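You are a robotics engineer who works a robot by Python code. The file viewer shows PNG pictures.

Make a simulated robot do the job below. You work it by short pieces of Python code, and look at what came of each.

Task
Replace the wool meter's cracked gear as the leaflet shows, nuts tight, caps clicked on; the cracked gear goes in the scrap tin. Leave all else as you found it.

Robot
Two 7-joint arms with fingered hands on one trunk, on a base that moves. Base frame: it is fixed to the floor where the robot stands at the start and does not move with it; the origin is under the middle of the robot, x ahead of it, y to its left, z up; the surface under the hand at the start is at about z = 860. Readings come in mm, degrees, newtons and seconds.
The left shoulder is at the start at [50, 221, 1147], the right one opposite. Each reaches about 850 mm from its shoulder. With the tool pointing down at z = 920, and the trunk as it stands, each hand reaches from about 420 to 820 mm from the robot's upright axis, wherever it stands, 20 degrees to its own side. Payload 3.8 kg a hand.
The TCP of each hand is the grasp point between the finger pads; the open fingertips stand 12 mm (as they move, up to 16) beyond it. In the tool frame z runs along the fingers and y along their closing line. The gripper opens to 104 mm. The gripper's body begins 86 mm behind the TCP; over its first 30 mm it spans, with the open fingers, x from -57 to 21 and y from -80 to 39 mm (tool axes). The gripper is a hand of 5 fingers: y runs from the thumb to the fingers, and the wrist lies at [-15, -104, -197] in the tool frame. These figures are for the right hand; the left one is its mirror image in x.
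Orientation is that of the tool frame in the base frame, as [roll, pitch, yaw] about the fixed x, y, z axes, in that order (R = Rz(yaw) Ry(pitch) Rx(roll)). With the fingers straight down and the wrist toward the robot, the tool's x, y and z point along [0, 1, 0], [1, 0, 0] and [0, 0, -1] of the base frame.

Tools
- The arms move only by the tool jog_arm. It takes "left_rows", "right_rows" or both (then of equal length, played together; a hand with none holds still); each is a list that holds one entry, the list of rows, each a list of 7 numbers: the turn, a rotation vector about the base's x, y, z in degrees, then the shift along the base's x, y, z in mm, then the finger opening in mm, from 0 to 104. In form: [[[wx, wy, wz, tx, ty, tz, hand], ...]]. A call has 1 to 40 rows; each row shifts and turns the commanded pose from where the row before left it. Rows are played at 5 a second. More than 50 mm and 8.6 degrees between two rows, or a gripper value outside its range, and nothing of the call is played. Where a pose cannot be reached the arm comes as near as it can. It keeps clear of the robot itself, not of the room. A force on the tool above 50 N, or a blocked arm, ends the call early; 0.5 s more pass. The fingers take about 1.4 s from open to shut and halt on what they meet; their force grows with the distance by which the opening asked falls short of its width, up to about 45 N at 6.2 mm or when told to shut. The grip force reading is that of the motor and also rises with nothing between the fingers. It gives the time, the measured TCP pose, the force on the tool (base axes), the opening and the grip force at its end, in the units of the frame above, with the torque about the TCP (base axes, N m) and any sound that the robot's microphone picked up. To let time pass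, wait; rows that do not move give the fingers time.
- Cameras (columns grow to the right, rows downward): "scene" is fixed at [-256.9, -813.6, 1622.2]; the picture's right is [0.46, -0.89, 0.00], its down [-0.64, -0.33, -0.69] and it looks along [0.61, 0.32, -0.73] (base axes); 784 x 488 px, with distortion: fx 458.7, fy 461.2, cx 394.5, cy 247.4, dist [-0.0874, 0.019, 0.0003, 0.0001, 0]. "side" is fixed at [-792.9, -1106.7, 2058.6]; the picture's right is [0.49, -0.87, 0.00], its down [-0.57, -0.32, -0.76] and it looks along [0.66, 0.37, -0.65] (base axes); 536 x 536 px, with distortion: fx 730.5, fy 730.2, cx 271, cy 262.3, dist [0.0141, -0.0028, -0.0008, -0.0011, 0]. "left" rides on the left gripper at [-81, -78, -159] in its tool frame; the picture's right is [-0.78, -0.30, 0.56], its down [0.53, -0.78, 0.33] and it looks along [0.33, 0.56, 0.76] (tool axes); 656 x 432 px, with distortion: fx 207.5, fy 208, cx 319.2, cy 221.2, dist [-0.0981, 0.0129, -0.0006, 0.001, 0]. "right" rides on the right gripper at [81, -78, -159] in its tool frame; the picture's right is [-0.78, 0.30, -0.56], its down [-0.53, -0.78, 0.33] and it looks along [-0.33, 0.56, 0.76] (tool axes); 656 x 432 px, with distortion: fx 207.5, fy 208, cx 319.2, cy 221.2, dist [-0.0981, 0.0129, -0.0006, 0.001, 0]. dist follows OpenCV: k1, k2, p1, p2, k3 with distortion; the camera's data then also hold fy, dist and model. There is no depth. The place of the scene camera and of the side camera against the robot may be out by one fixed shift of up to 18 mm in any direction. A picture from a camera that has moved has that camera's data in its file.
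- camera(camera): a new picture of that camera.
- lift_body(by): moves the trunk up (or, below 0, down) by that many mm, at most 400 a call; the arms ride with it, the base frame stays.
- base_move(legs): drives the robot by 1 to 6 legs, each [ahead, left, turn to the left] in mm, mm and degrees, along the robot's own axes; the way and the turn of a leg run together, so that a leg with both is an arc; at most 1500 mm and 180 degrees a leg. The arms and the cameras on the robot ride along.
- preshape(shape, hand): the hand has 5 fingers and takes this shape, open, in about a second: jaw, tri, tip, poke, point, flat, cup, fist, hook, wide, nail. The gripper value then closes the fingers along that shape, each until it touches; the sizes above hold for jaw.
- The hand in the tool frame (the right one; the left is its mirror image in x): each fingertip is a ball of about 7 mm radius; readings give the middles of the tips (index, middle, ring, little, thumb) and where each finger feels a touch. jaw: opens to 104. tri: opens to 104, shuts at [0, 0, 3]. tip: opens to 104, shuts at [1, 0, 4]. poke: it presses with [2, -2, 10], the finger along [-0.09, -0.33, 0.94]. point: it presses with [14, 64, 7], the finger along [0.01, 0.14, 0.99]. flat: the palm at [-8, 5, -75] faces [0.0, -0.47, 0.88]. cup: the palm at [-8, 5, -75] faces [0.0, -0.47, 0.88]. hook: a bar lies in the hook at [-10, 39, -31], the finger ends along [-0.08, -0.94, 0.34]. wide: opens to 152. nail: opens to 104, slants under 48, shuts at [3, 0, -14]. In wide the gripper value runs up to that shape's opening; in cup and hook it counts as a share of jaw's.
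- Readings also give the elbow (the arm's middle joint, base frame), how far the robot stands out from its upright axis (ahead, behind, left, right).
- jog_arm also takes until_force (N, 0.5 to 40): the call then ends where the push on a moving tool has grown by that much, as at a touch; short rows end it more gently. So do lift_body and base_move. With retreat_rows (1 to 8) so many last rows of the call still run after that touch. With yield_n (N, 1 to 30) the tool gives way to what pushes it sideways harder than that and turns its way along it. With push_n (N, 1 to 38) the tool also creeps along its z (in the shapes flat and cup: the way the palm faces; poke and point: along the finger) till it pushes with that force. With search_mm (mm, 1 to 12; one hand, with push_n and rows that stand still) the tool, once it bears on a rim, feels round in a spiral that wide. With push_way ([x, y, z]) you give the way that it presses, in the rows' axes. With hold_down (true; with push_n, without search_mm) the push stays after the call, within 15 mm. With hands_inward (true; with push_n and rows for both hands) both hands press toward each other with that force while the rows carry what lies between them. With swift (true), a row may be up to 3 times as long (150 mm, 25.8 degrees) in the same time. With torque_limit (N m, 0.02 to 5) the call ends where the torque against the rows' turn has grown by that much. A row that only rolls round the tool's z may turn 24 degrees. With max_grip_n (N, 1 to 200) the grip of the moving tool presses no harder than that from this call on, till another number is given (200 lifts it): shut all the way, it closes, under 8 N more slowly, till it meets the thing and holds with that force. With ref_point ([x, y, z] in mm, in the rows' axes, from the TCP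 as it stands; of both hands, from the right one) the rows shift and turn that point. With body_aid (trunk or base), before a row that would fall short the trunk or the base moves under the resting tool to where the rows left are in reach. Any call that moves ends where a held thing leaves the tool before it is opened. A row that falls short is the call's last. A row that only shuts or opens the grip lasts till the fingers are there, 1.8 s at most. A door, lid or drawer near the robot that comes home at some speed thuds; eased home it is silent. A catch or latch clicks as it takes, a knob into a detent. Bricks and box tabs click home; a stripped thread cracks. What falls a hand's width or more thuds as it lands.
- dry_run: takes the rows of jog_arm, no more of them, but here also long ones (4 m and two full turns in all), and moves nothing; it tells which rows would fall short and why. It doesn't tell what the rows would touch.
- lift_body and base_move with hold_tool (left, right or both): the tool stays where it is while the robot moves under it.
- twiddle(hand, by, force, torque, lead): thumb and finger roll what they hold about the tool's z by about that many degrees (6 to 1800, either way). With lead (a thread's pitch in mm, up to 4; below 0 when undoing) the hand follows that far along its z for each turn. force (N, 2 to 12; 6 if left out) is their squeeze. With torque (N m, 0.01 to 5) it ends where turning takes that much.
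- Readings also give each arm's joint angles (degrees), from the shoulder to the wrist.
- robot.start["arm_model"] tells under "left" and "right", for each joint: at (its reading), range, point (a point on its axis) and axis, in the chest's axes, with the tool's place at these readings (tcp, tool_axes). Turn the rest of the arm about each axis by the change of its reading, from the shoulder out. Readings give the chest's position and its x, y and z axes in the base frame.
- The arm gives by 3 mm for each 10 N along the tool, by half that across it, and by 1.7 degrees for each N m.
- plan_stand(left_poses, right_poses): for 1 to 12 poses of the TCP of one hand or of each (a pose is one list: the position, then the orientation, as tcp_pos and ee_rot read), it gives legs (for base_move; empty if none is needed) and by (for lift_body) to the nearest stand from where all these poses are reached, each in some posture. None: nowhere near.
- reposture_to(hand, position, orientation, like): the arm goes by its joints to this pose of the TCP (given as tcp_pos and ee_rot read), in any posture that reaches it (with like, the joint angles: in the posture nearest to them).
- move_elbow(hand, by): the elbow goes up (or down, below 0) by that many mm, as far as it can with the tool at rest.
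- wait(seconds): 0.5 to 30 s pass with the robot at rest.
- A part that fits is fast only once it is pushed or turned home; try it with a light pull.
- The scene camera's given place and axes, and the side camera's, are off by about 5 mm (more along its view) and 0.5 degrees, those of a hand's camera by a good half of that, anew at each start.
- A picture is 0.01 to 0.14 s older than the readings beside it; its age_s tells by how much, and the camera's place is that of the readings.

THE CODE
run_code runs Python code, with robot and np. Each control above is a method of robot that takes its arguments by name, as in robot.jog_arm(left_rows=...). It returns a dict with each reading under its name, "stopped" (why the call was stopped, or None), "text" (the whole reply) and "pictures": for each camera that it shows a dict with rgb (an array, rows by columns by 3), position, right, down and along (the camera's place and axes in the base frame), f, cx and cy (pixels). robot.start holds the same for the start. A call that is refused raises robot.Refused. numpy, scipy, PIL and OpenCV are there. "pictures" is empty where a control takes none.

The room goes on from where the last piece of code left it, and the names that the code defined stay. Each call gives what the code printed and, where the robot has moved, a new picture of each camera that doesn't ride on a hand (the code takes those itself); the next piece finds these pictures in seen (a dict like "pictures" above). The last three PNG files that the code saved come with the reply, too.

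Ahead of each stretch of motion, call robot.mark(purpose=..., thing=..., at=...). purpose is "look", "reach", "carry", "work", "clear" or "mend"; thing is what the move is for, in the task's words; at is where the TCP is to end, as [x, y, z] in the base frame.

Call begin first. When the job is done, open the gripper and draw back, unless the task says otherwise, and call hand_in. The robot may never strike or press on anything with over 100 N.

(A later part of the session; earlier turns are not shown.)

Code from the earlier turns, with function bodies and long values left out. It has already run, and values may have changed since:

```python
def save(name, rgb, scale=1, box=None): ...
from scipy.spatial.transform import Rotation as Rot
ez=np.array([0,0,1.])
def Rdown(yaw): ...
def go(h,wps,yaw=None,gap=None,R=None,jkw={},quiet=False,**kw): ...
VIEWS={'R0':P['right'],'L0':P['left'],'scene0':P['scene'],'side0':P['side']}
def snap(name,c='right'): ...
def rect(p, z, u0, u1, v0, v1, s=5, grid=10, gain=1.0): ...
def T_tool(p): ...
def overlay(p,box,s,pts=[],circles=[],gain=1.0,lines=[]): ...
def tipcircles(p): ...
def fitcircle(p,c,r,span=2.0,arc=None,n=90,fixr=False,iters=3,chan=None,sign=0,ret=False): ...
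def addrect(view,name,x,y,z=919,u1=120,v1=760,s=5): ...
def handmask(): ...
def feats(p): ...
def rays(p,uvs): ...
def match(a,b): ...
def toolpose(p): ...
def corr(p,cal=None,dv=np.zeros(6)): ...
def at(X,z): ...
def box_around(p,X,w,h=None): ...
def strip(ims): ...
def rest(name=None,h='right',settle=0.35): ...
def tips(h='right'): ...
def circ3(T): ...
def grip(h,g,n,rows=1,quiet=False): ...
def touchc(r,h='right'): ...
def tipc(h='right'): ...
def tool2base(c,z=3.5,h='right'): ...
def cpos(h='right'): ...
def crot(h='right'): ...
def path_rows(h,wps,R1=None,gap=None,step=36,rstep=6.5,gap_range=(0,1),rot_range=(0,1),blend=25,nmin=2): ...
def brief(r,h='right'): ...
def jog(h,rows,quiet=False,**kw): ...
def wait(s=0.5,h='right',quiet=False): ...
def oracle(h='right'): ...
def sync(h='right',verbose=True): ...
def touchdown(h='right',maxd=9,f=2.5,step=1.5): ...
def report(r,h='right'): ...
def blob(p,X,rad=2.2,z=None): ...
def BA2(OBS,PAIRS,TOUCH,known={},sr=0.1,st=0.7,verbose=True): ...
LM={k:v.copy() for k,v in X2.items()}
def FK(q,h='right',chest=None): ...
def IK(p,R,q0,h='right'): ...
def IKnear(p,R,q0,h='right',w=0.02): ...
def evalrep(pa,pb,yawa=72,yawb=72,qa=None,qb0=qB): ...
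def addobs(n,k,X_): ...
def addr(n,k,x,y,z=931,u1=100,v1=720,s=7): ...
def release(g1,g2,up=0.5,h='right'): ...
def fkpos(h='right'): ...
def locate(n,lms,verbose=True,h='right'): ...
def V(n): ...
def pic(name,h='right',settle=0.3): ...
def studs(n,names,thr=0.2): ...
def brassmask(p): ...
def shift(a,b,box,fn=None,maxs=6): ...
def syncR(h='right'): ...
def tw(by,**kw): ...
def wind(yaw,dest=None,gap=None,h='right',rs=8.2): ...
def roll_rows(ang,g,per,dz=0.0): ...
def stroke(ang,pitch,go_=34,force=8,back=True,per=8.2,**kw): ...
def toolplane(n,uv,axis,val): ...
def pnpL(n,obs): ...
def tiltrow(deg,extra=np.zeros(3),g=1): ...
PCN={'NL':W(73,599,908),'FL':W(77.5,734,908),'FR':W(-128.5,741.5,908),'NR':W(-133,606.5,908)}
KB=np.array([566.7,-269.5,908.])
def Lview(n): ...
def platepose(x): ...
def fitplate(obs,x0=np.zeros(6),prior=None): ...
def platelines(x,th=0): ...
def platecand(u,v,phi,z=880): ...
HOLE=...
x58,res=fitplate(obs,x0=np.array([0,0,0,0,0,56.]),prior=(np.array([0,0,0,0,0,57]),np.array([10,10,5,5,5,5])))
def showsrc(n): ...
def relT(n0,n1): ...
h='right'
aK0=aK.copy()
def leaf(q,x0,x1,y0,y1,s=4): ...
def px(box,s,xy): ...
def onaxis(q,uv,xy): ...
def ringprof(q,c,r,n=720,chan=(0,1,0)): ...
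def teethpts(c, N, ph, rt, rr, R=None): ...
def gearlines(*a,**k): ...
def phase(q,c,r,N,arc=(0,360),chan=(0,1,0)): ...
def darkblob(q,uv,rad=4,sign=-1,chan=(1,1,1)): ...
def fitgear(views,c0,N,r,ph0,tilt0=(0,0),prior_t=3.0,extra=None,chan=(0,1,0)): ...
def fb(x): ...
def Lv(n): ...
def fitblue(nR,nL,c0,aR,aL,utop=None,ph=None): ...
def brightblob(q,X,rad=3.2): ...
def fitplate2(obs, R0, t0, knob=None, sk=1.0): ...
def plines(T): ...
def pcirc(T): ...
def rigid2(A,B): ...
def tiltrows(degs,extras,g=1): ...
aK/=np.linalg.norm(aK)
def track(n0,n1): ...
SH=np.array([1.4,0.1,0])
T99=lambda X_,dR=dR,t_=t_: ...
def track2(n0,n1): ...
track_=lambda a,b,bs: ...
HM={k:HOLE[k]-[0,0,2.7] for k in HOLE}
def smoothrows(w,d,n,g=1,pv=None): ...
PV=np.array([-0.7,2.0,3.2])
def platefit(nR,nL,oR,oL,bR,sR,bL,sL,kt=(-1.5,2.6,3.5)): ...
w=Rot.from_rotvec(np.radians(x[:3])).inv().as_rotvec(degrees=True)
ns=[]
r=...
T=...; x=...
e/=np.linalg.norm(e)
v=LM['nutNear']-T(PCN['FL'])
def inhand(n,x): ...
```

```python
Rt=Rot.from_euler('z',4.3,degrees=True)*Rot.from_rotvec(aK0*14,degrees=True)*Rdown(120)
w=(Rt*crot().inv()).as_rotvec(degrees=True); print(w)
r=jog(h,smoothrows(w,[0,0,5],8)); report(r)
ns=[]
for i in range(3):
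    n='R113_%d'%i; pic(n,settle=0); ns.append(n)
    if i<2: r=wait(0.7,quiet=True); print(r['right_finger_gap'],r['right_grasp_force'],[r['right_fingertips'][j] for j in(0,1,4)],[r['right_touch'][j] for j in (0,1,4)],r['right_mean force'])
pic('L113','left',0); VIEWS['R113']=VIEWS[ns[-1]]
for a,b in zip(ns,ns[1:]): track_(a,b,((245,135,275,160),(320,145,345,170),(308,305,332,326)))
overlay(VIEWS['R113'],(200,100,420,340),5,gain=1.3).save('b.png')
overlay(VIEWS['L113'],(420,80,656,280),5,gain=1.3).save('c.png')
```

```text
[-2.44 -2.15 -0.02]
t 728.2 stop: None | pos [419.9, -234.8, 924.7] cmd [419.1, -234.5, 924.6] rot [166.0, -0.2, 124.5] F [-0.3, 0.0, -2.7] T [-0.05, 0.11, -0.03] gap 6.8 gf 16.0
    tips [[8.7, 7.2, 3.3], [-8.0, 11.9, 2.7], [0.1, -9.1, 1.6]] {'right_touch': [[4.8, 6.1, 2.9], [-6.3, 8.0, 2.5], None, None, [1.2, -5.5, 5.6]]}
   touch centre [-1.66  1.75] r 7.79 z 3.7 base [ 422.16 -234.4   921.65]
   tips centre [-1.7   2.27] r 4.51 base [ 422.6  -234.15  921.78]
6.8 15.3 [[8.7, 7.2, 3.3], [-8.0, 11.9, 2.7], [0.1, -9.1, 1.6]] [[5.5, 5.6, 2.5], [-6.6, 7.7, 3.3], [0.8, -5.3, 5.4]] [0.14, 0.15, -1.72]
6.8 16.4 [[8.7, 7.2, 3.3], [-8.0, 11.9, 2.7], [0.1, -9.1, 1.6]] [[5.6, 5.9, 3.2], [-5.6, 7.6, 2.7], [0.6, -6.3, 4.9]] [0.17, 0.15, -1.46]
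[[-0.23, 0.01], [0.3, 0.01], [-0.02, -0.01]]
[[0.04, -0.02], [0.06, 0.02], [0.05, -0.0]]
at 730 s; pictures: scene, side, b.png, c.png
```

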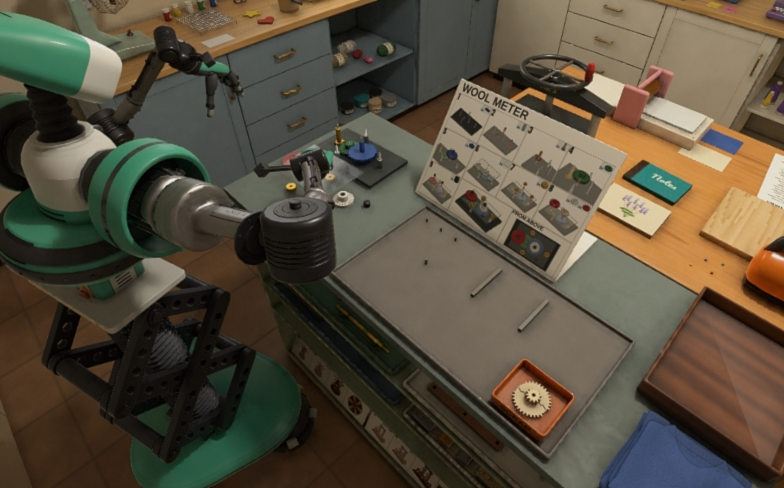

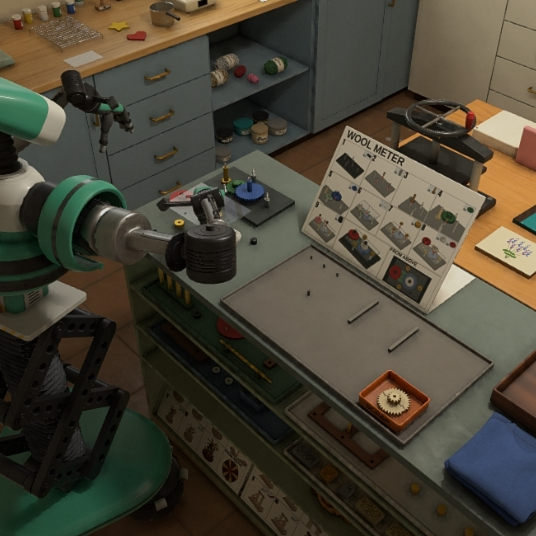

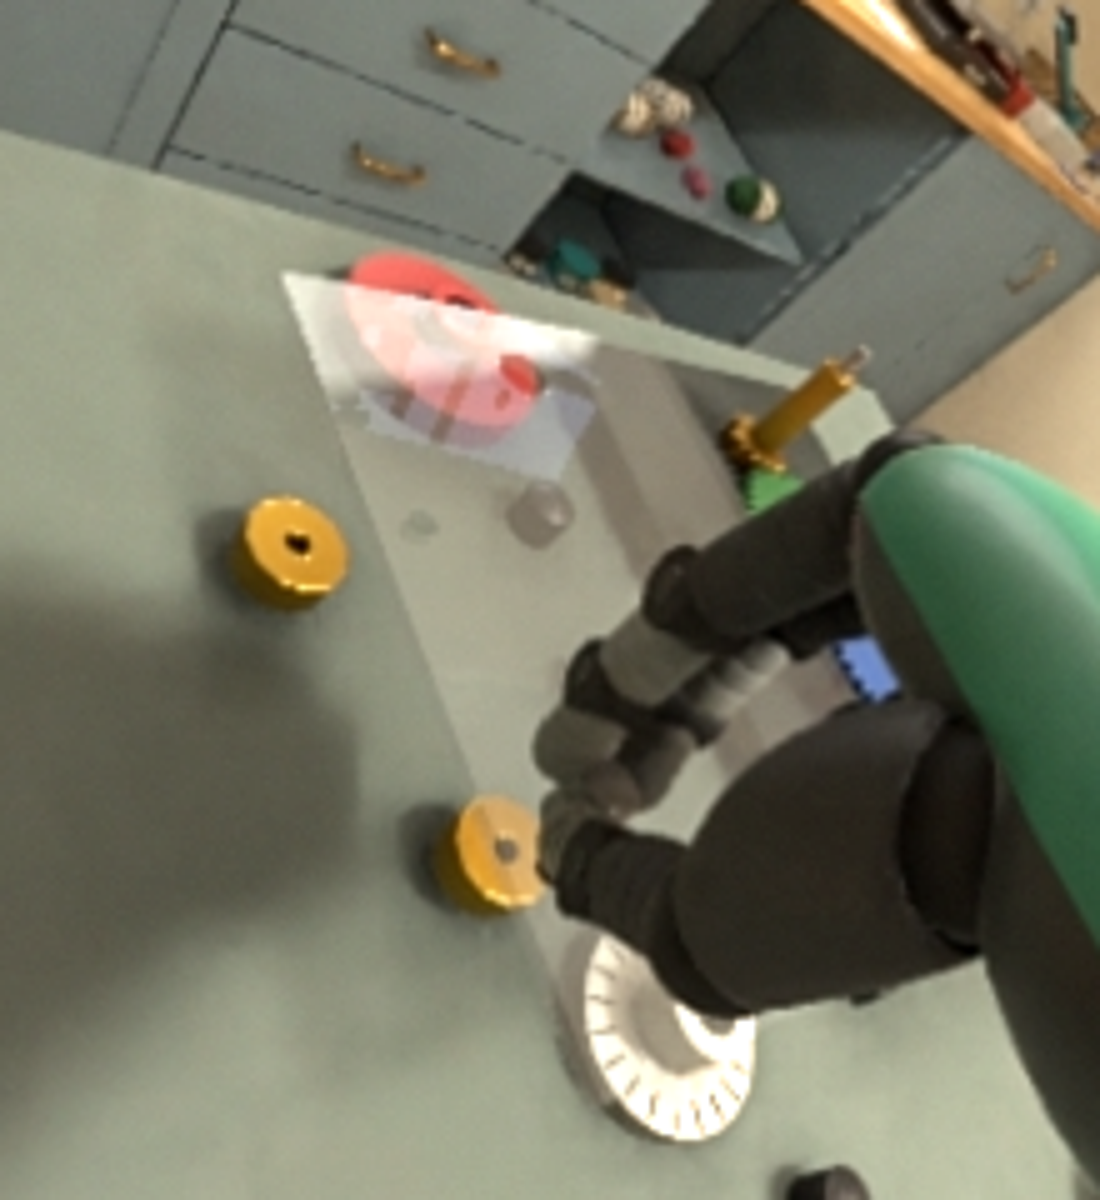

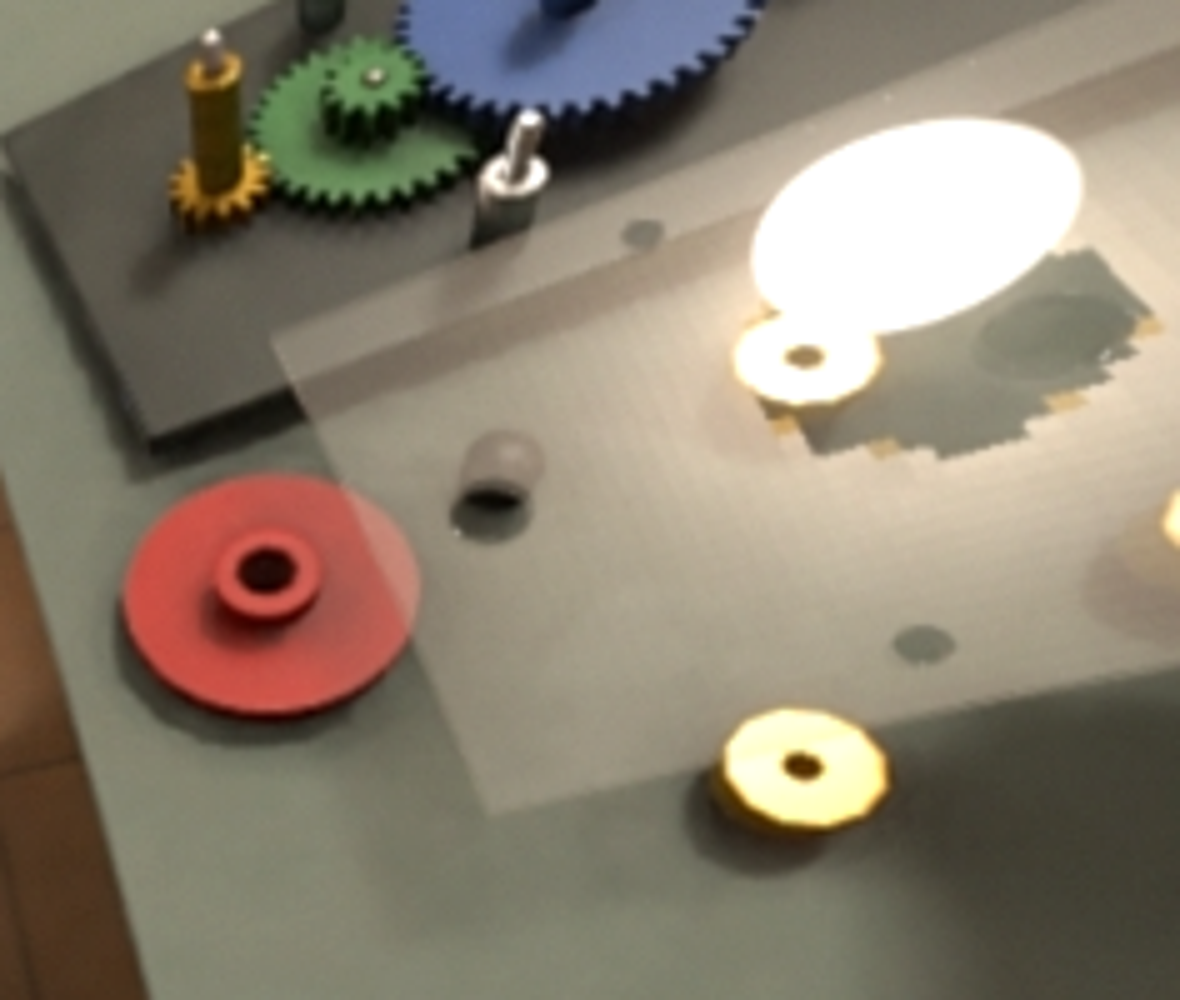

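```python
locate('R113',[(LM['pinR'],px((200,100),5,(862,353)))])
oR={'NL':(286,273),'FL':(663,360),'R':(518,374),'near':(420,525)}
oL={'FL':(271,337),'NL':(494,816),'R':(490,513),'D':(1050,335),'near':(923,644),'far':(643,234)}
x113,T113=platefit('R113','L113',oR,oL,(200,100),5,(420,80),5)
print(inhand('R113',x113))
print(HOLE,PCN,KB,SH,PV,aK,aK0)
im=overlay(V('R113'),(150,60,450,300),4,lines=plines(T113),circles=pcirc(T113)); im.save('a.png')
im=overlay(Lv('L113'),(400,60,656,300),4,lines=plines(T113),circles=pcirc(T113)); im.save('b.png')
save('c.png',seen['scene']['rgb'],3,(280,100,560,300))
```

```text
R113 true tcp [ 419.11 -235.02  924.61] cmd [ 419.13 -234.46  924.63] err [-0.02 -0.56 -0.01] res [[0.4, -0.0]]
[-4.8  -1.19 -1.66] [-2.  -1.3 -3.9 -4.   0.7  3.2 -0.7  0.4  1.7 -2.  -0.8 -3.2  0.6 -0.3  0.3 -1.4 -0.4  0.6 -0.4  2.   0.6  0.1  1.1]
R off [-140.7   31.4] top z 907.1
D off [-143.6   32.6] top z 914.3
near off [-142.6   34.1] top z 908.7
far off [-143.2   30.7] top z 913.6
right off [-145.8   33.6] top z 919.3
knob [-144.3   34.4    6.5] foot in tool [-2.68  1.36 10.71]
[15.4 -5.7  5.5]
{'R': array([ 650.4, -158.3,  908. ]), 'D': array([ 624.1, -251.5,  908. ]), 'near': array([ 582.3 , -195.85,  908.  ]), 'far': array([ 688. , -225.8,  908. ]), 'right': array([ 605.4, -316.9,  908. ])} {'NL': array([ 592.24, -115.67,  908.  ]), 'FL': array([ 722.02, -153.11,  908.  ]), 'FR': array([ 665.5 , -351.35,  908.  ]), 'NR': array([ 535.72, -313.91,  908.  ])} [ 566.7 -269.5  908. ] [1.4 0.1 0. ] [-0.7  2.   3.2] [ 0.9  -0.43  0.  ] [ 0.5  -0.87  0.  ]
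at 730 s; pictures: a.png, b.png, c.png
```

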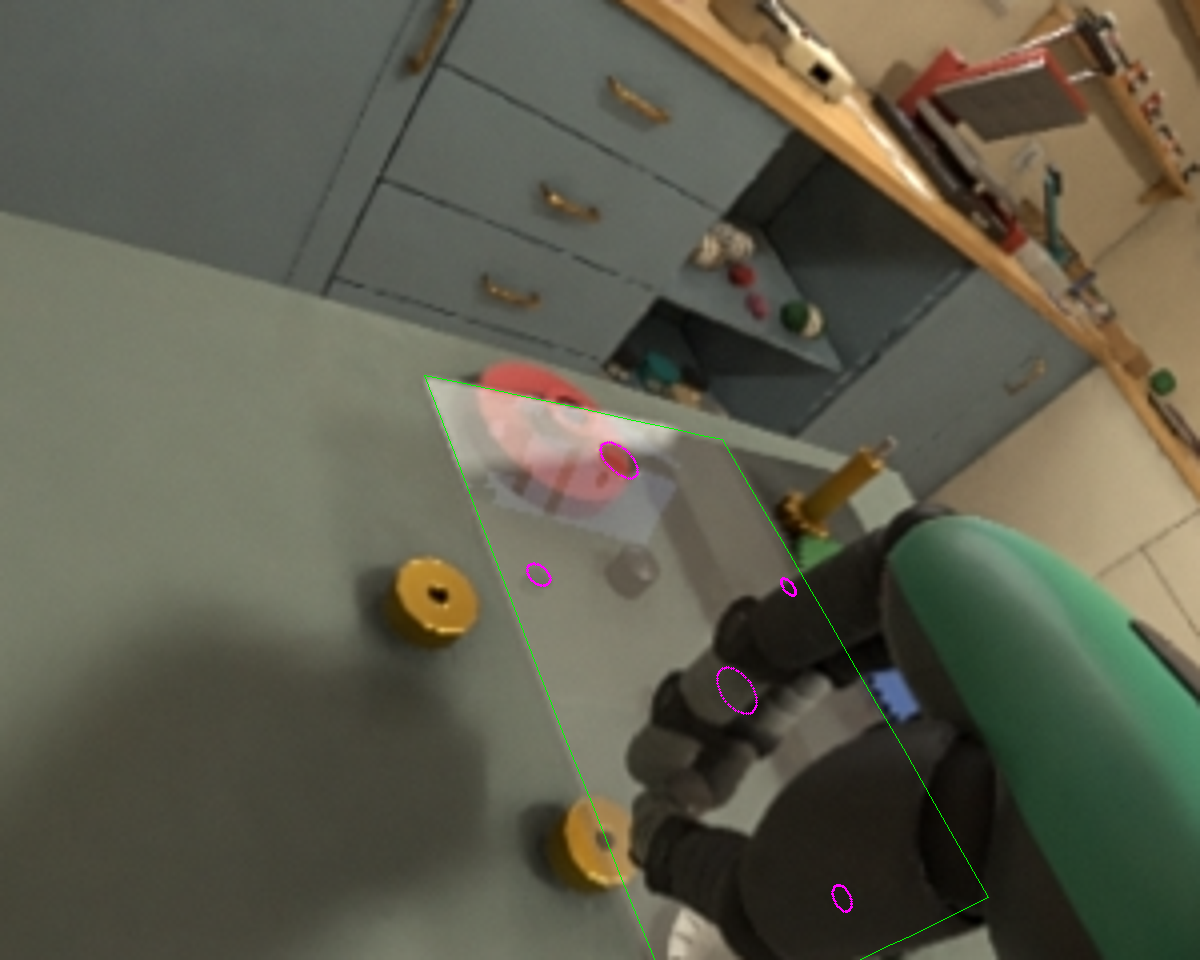

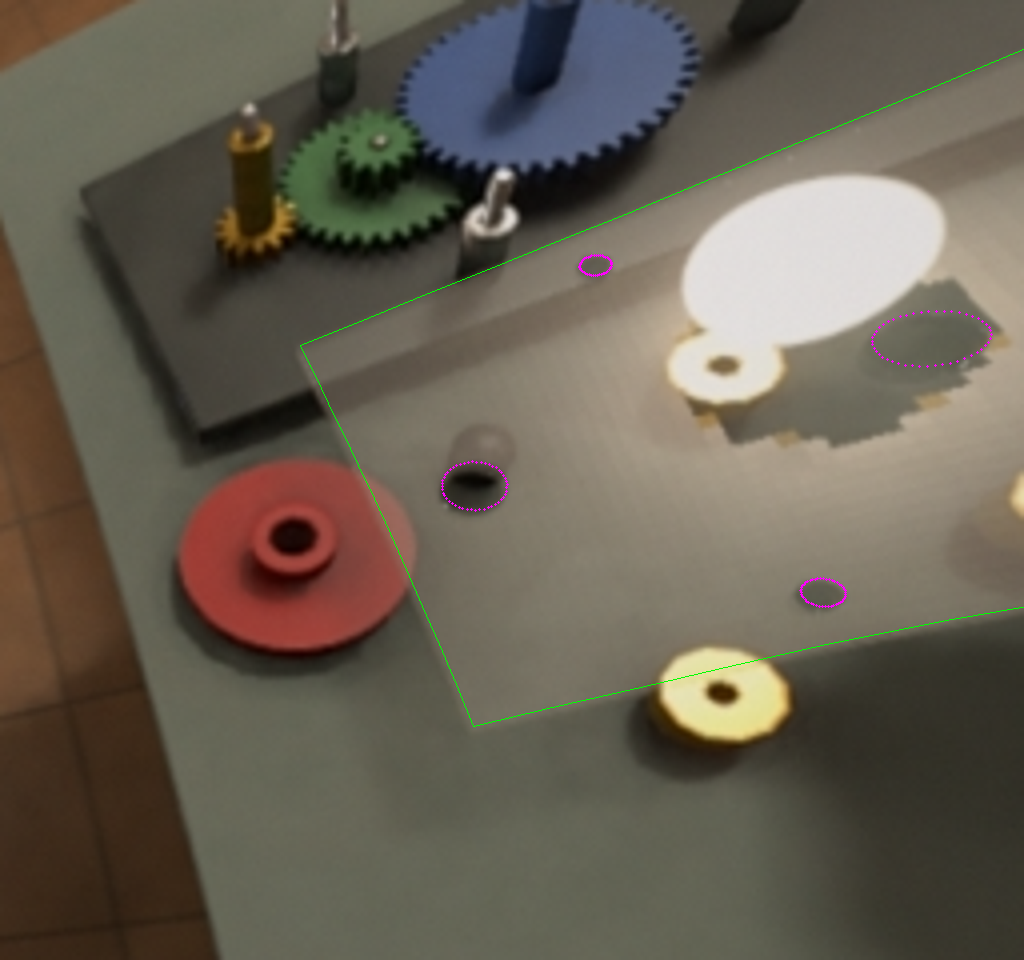

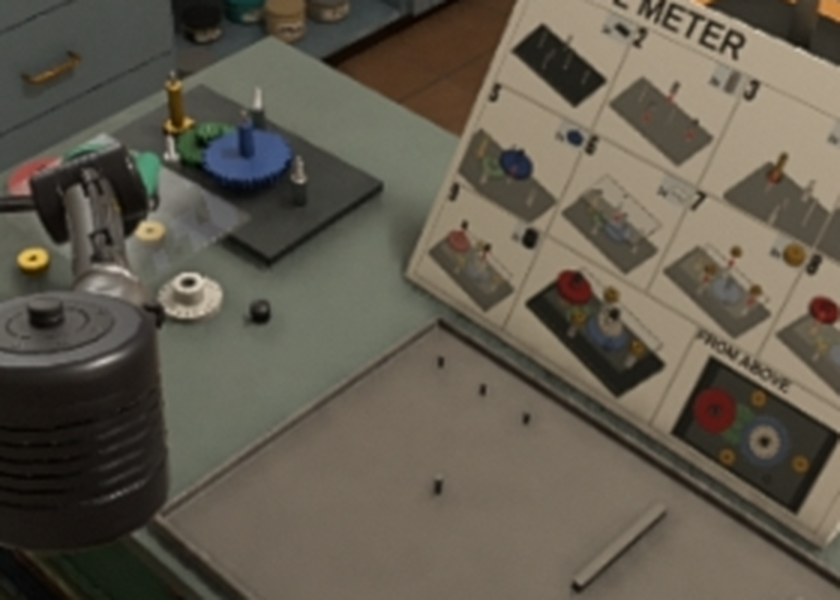

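```python
def sprof(n):
    f=np.sin(np.pi*(np.arange(n)+0.5)/n)**2; return f/f.sum()
N=28
fz=np.zeros(N); fz[:12]=sprof(12)
fx=np.zeros(N); fx[8:]=sprof(20)
fw=np.zeros(N); fw[:20]=sprof(20)
dxy=np.array([143.4,-34.4,0]); dz=49; wz=1.6
R=crot(); rows=[]
for i in range(N):
    w=np.array([0,0,wz*fw[i]]); Q=Rot.from_rotvec(w,degrees=True); p_=R.apply(PV)
    rows.append([*w,*(p_-Q.apply(p_)+dxy*fx[i]+ez*dz*fz[i]),1]); R=Q*R
end=cpos()+np.array(rows)[:,3:6].sum(0)
print(end)
robot.mark(purpose='carry',thing='clear plate',at=[float(v) for v in end])
r=jog('right',rows)
print(r['text'][-900:])
pic('R114'); pic('L114','left',0)
save('a.png',VIEWS['R114']['rgb'],5,(200,100,420,280)); save('b.png',VIEWS['L114']['rgb'],6,(380,0,600,170))
```

```text
[ 562.56 -268.94  973.63]
t 735.6 stop: None | pos [563.5, -268.9, 972.4] cmd [562.6, -268.9, 973.6] rot [166.2, -0.2, 125.9] F [-0.8, 0.4, -2.2] T [-0.04, 0.09, -0.02] gap 6.7 gf 16.0
    tips [[8.6, 8.8, 4.7], [-8.0, 11.9, 2.7], [1.0, -9.0, 2.0]] {'right_touch': [[6.4, 6.1, 1.3], [-6.2, 8.5, 3.7], None, None, [1.0, -5.4, 5.4]]}
oint angles: [61.5, 23.1, -36.5, 118.3, 31.3, -115.0, 47.4]
left_elbow: [283.7, 317.2, 1001.7]
right_tcp_pos: [563.5, -268.9, 972.4]
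right_ee_rot: [166.2, -0.2, 125.9]
right_ft_force: [-0.8, 0.4, -2.2]
right_torque: [-0.04, 0.09, -0.02]
right_finger_gap: 6.7
right_grasp_force: 16.0
right_shape: tri
right_fingertips: [[8.6, 8.8, 4.7], [-8.0, 11.9, 2.7], [-24.6, -3.9, -65.1], [-37.8, -4.7, -70.3], [1.0, -9.0, 2.0]]
right_touch: [[6.4, 6.1, 1.3], [-6.2, 8.5, 3.7], -, -, [1.0, -5.4, 5.4]]
right_joint angles: [50.1, 68.3, -34.4, 104.4, 85.9, -53.0, -11.5]
right_elbow: [151.7, -485.8, 1071.7]
right joints allow a turn about the tool's z of: [170.0, -160.0]
trunk travel left (down, up): [-226.0, 230.0]
robot x, y, heading: [-0.1, -1.7, 0.2]
stands out: [608.0, 320.0, 388.0, 561.0]
chest position: [11.5, 0.3, 1152.4]
chest axes: [[0.99, 0.0, -0.1411], [0.0, 1.0, 0.0001], [0.1411, -0.0001, 0.99]]
at 736 s; pictures: scene, side, a.png, b.png
```

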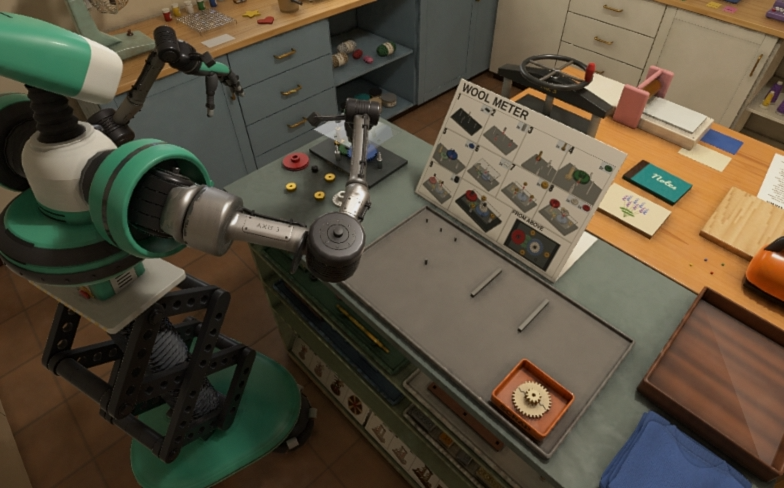

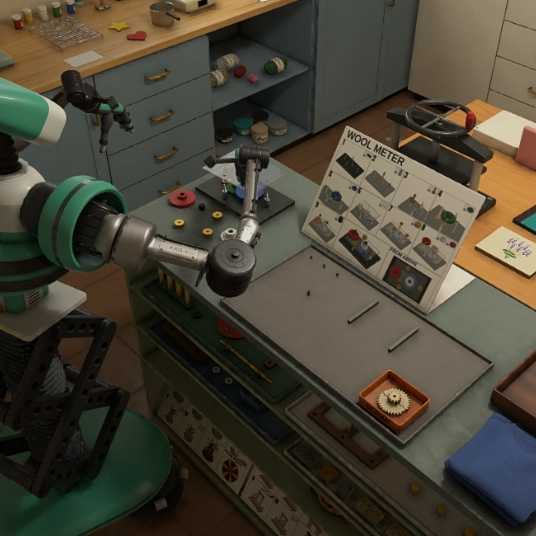

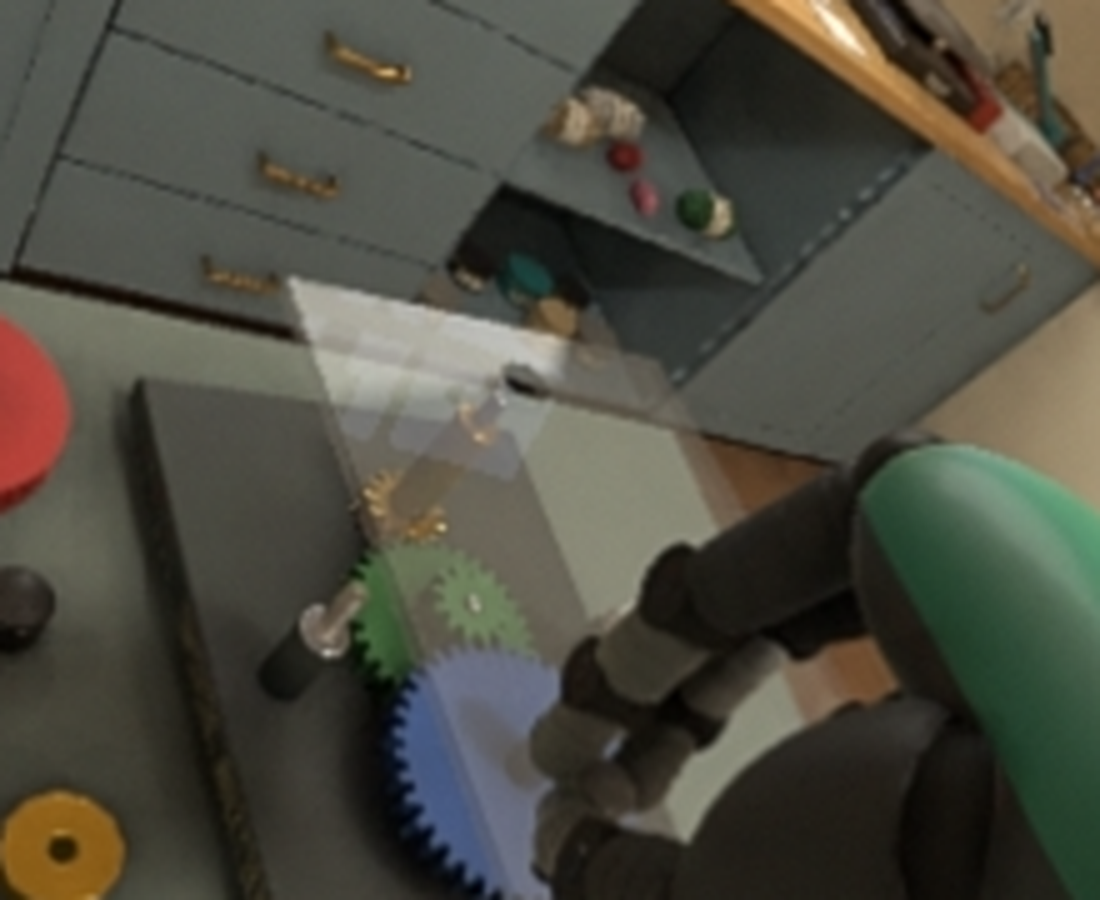

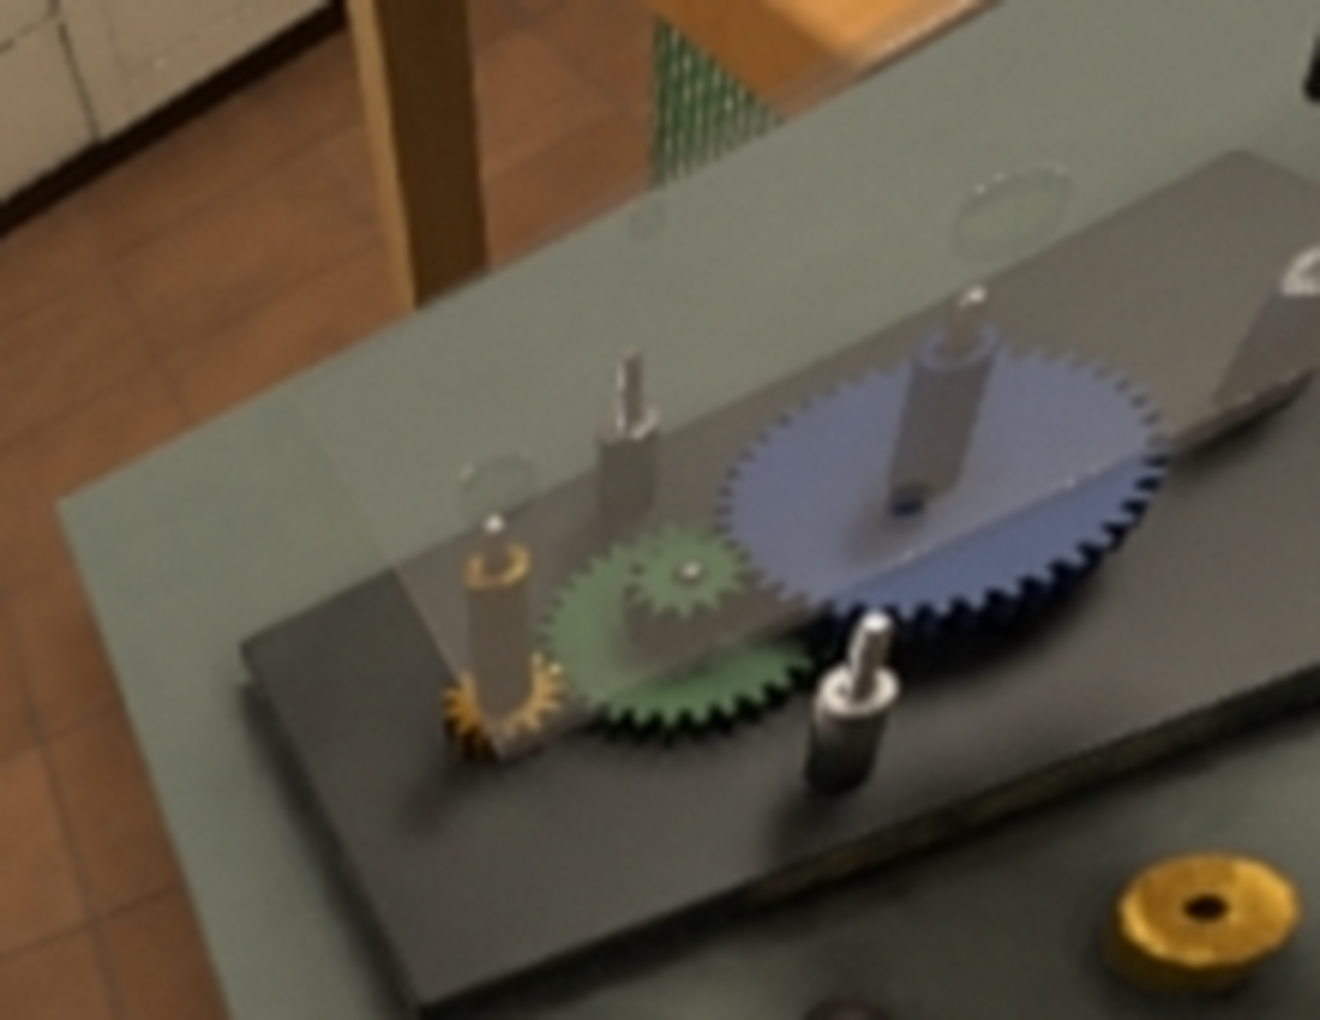

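```python
bR=(200,100); bL=(380,0)
print(LM.keys())
locate('R114',[(LM['nutNear'],px(bR,5,(356,591))),(np.array([639.43,-200.92,901.7]),px(bR,5,(474,602)))])
oR={'NL':(291,278),'R':(520,379)}
oL={'FL':(291,398),'NL':(497,742),'R':(500,482),'D':(1014,212),'near':(908,500),'far':(648,219)}
x114,T114=platefit('R114','L114',oR,oL,bR,5,bL,6)
print(inhand('R114',x114))
tg=[LM[k] for k in ['pinR','pinD','nutNear','nutFar','nutRight']]
overlay(V('R114'),(230,130,380,280),7,lines=plines(T114),circles=pcirc(T114),pts=tg).save('a.png')
overlay(Lv('L114'),(410,0,656,150),6,lines=plines(T114),circles=pcirc(T114),pts=tg).save('b.png')
```

```text
dict_keys(['dial', 'knob', 'nutFar', 'nutNear', 'nutRight', 'pin', 'red', 'pinD', 'pinR'])
R114 true tcp [ 563.34 -269.32  971.77] cmd [ 562.56 -268.94  973.63] err [ 0.78 -0.38 -1.86] res [[1.0, -0.1], [-0.2, 0.2]]
[-5.51 -0.03 -1.11] [-1.4 -2.4  1.7  3.6  0.4 -3.7  1.3 -0.2 -0.3  2.8 -1.3 -0.8  0.2  0.7 -0.8  1.3  0.1 -0.   2.5]
R off [ 1.4 -2.5] top z 953.3
D off [-0.6 -1.4] top z 962.2
near off [-0.2 -0.4] top z 956.8
far off [-0.3 -2.7] top z 959.8
right off [-2.1 -0.5] top z 968.4
knob [-1.1 -0.1 55.8] foot in tool [-2.33  0.91  8.41]
[16.7 -5.7  6.4]
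at 736 s; pictures: a.png, b.png
```

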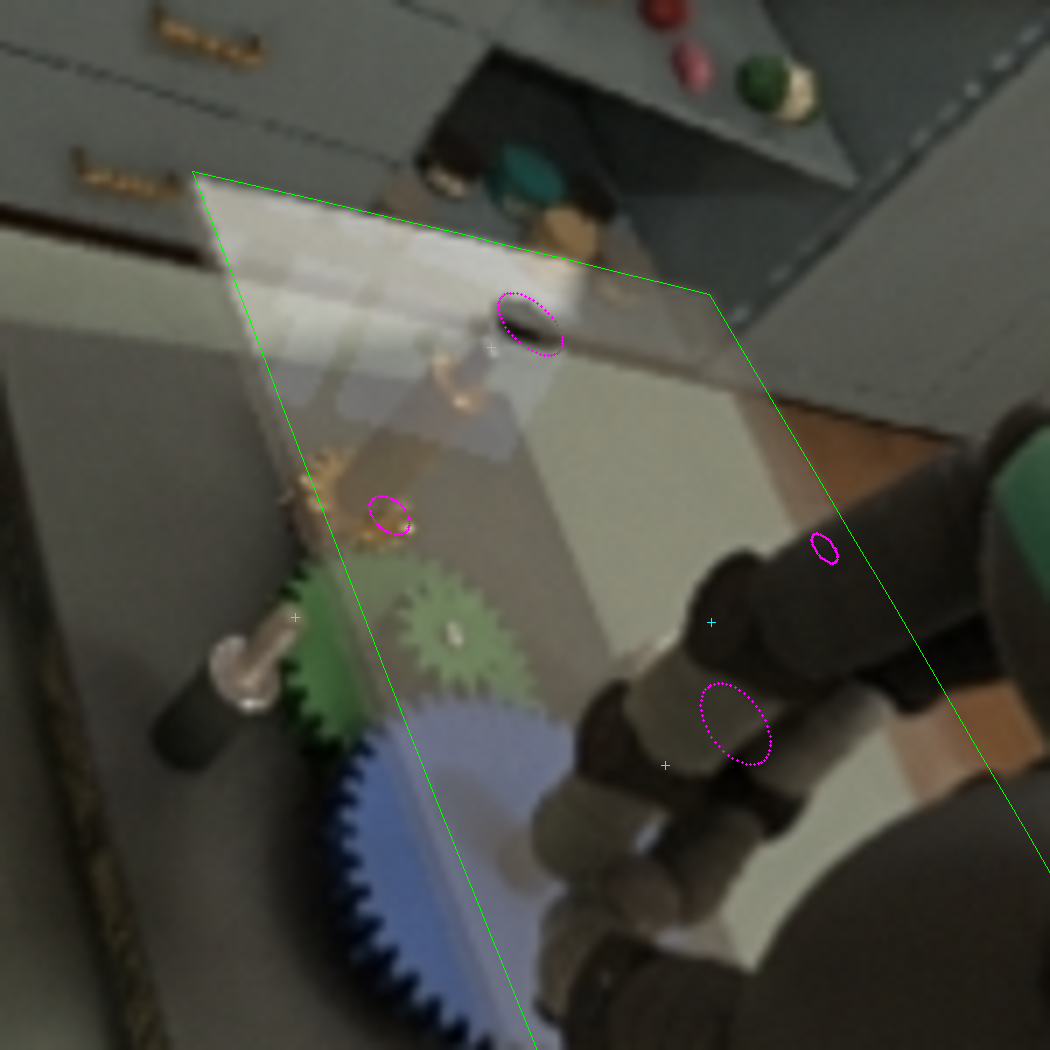

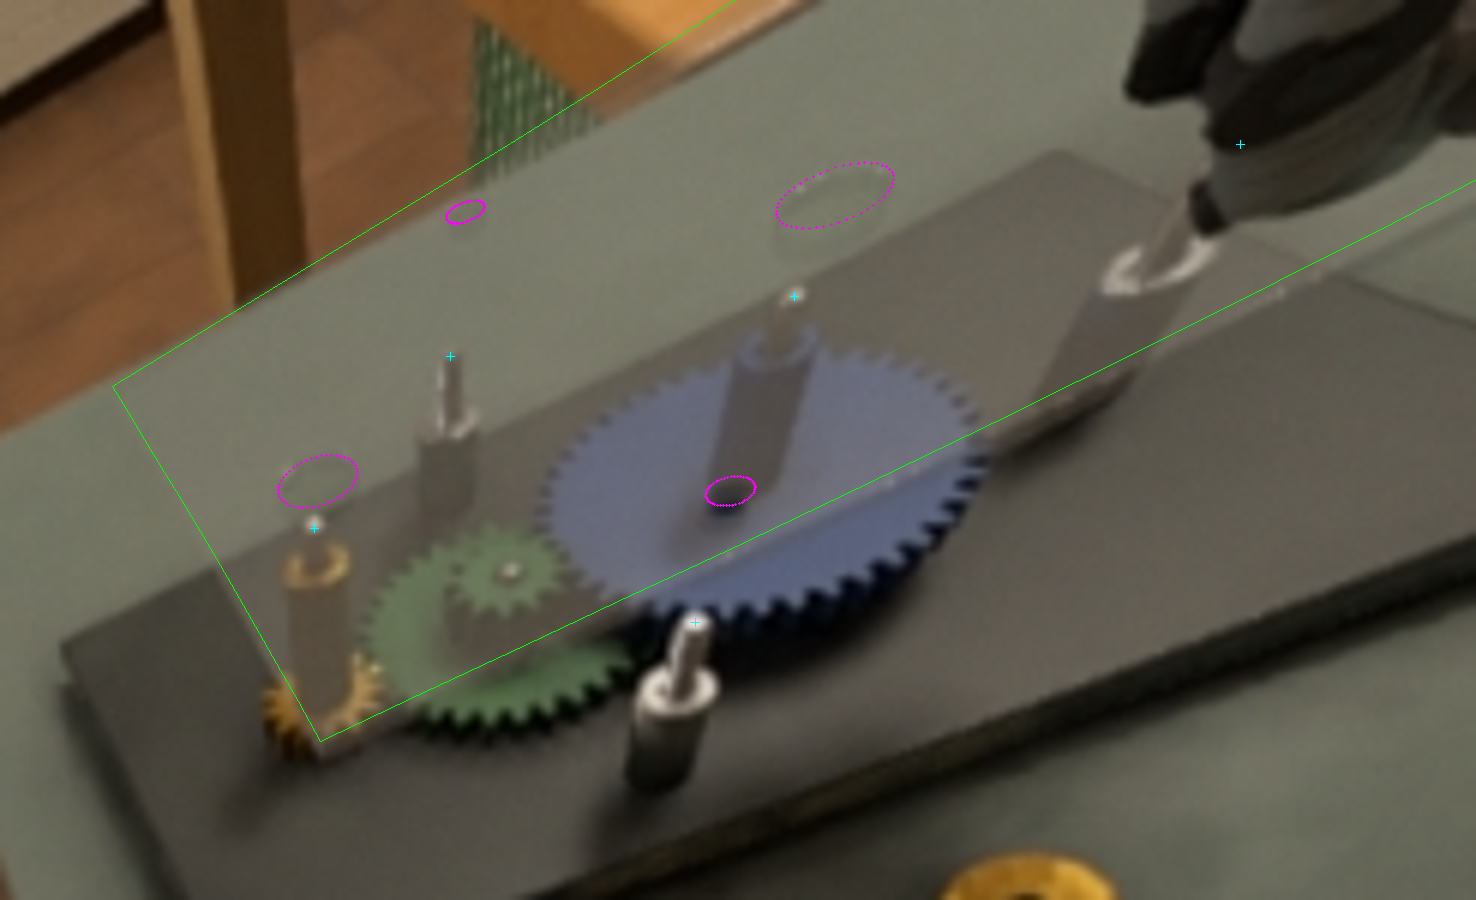

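```python
rows=smoothrows([0,0,1.2],[0.7,0.9,-16.5],9)
r=jog('right',rows)
pic('R115'); pic('L115','left',0)
save('a.png',VIEWS['R115']['rgb'],7,(230,130,380,280)); save('b.png',VIEWS['L115']['rgb'],6,(410,0,656,150))
```

```text
t 737.5 stop: None | pos [562.5, -267.9, 955.6] cmd [563.3, -268.1, 957.1] rot [166.2, -0.2, 126.9] F [0.8, 0.4, -1.1] T [-0.07, 0.1, -0.03] gap 6.7 gf 16.5
    tips [[8.6, 8.8, 4.7], [-8.0, 11.9, 2.7], [1.0, -9.0, 2.0]] {'right_touch': [[6.1, 6.1, 2.1], [-5.2, 8.0, 3.3], None, None, [1.0, -7.4, 5.2]]}
at 738 s; pictures: scene, side, a.png, b.png
```

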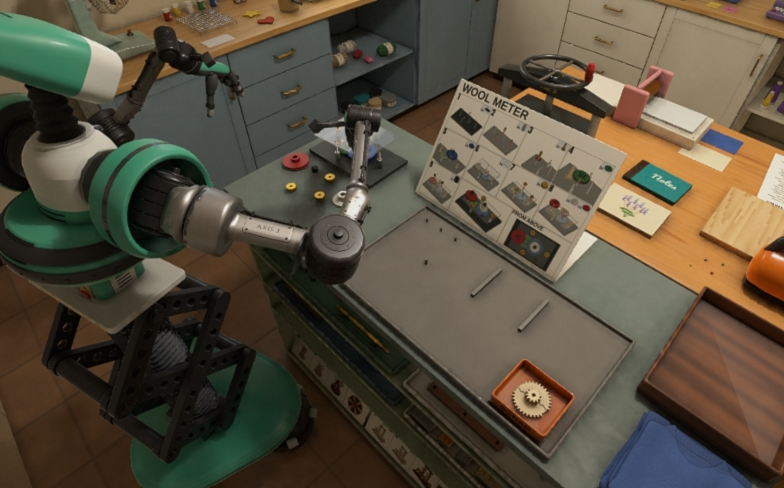

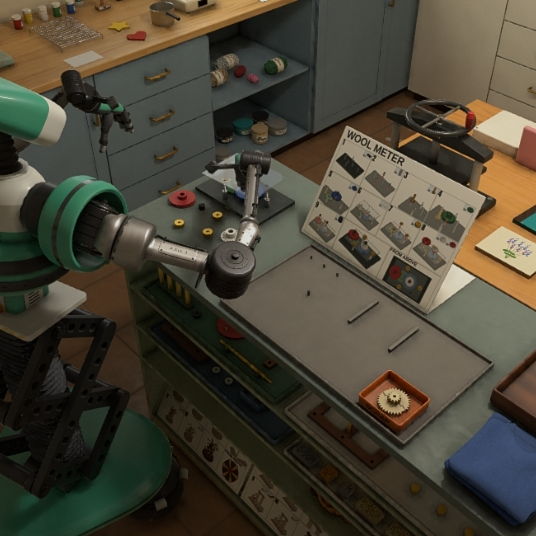

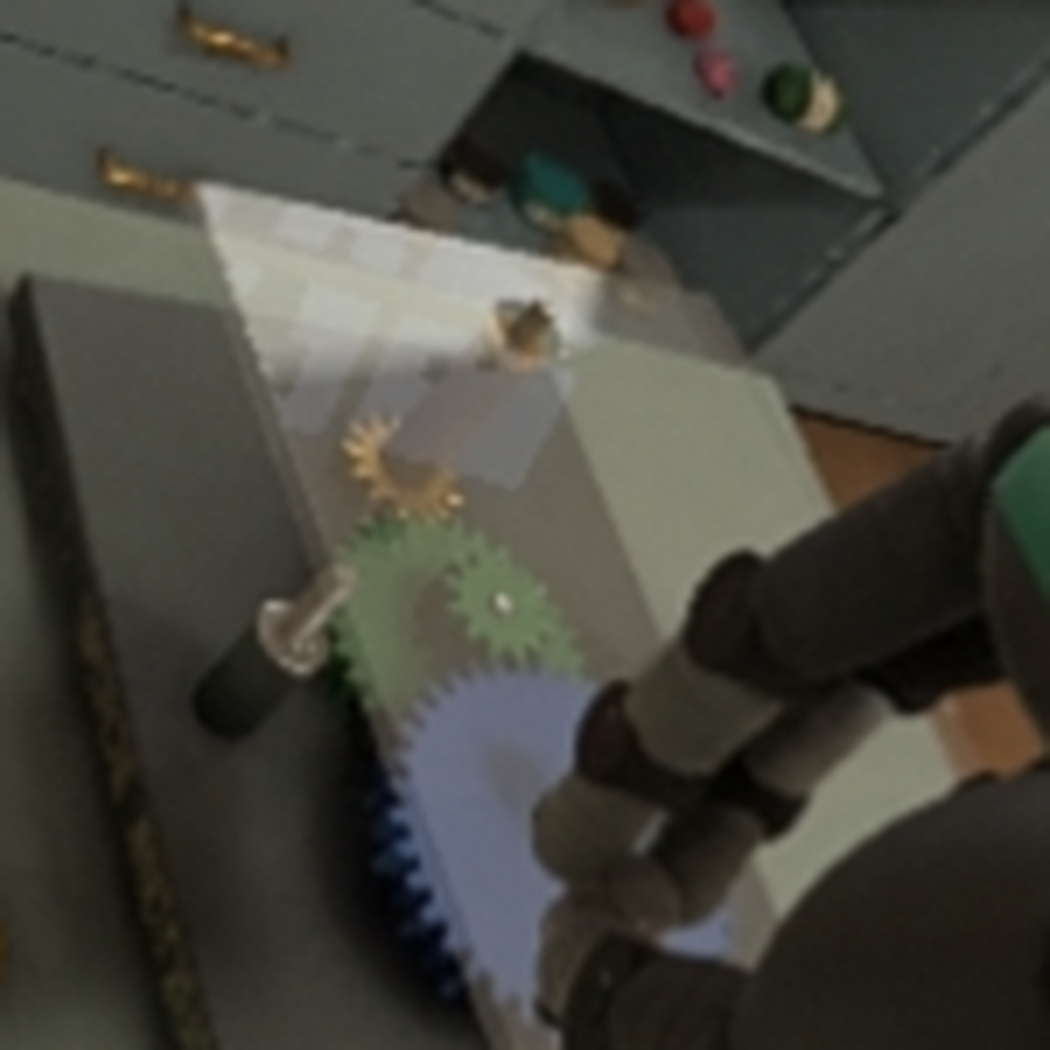

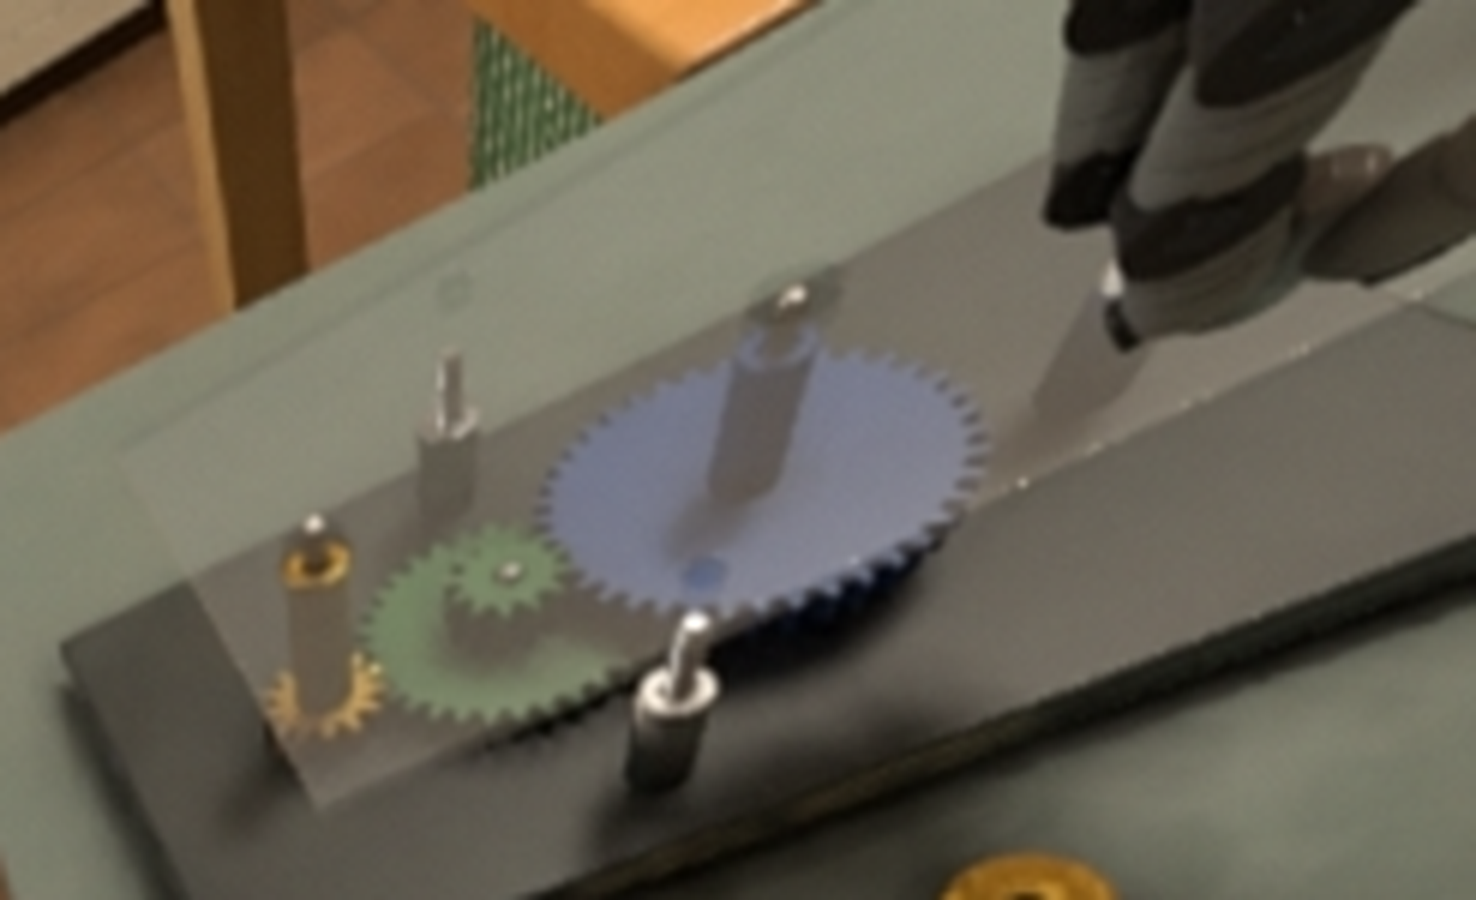

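```python
bR=(230,130); bL=(410,0)
GP=np.array([639.43,-200.92,901.7])
locate('R115',[(LM['nutNear'],px(bR,7,(343,577))),(GP,px(bR,7,(503,601)))])
oR={'NL':(196,183),'R':(528,327),'FL':(712,295)}
oL={'FL':(119,458),'NL':(318,797),'R':(316,556),'D':(793,307),'near':(703,574),'far':(455,288)}
x115,T115=platefit('R115','L115',oR,oL,bR,7,bL,6)
print(inhand('R115',x115))
print(HM)
overlay(V('R115'),(260,140,350,230),11,lines=plines(T115),circles=pcirc(T115),pts=tg).save('a.png')
overlay(Lv('L115'),(440,30,570,130),11,lines=plines(T115),circles=pcirc(T115),pts=tg).save('b.png')
```

```text
R115 true tcp [ 563.97 -268.01  955.53] cmd [ 563.28 -268.09  957.13] err [ 0.7   0.08 -1.59] res [[0.6, -0.2], [-0.2, 0.5]]
[-5.14 -0.43 -0.41] [-0.2 -1.9 -0.7  3.1 -0.1  0.8 -1.6 -3.7  0.7  1.2 -0.2 -0.5 -0.4 -1.8  0.5  1.2 -0.7  2.8  0.2 -0.3  1.4]
R off [ 1.1 -0.4] top z 936.6
D off [0.2 0.3] top z 944.8
near off [-0.1  0.9] top z 939.5
far off [ 0.1 -0.2] top z 943.0
right off [-0.6  0.9] top z 950.5
knob [-0.1  0.9 37.9] foot in tool [-2.86  0.53 10.  ]
[16.3 -5.7  6.6]
{'R': array([ 650.4, -158.3,  905.3]), 'D': array([ 624.1, -251.5,  905.3]), 'near': array([ 582.3 , -195.85,  905.3 ]), 'far': array([ 688. , -225.8,  905.3]), 'right': array([ 605.4, -316.9,  905.3])}
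at 738 s; pictures: a.png, b.png
```

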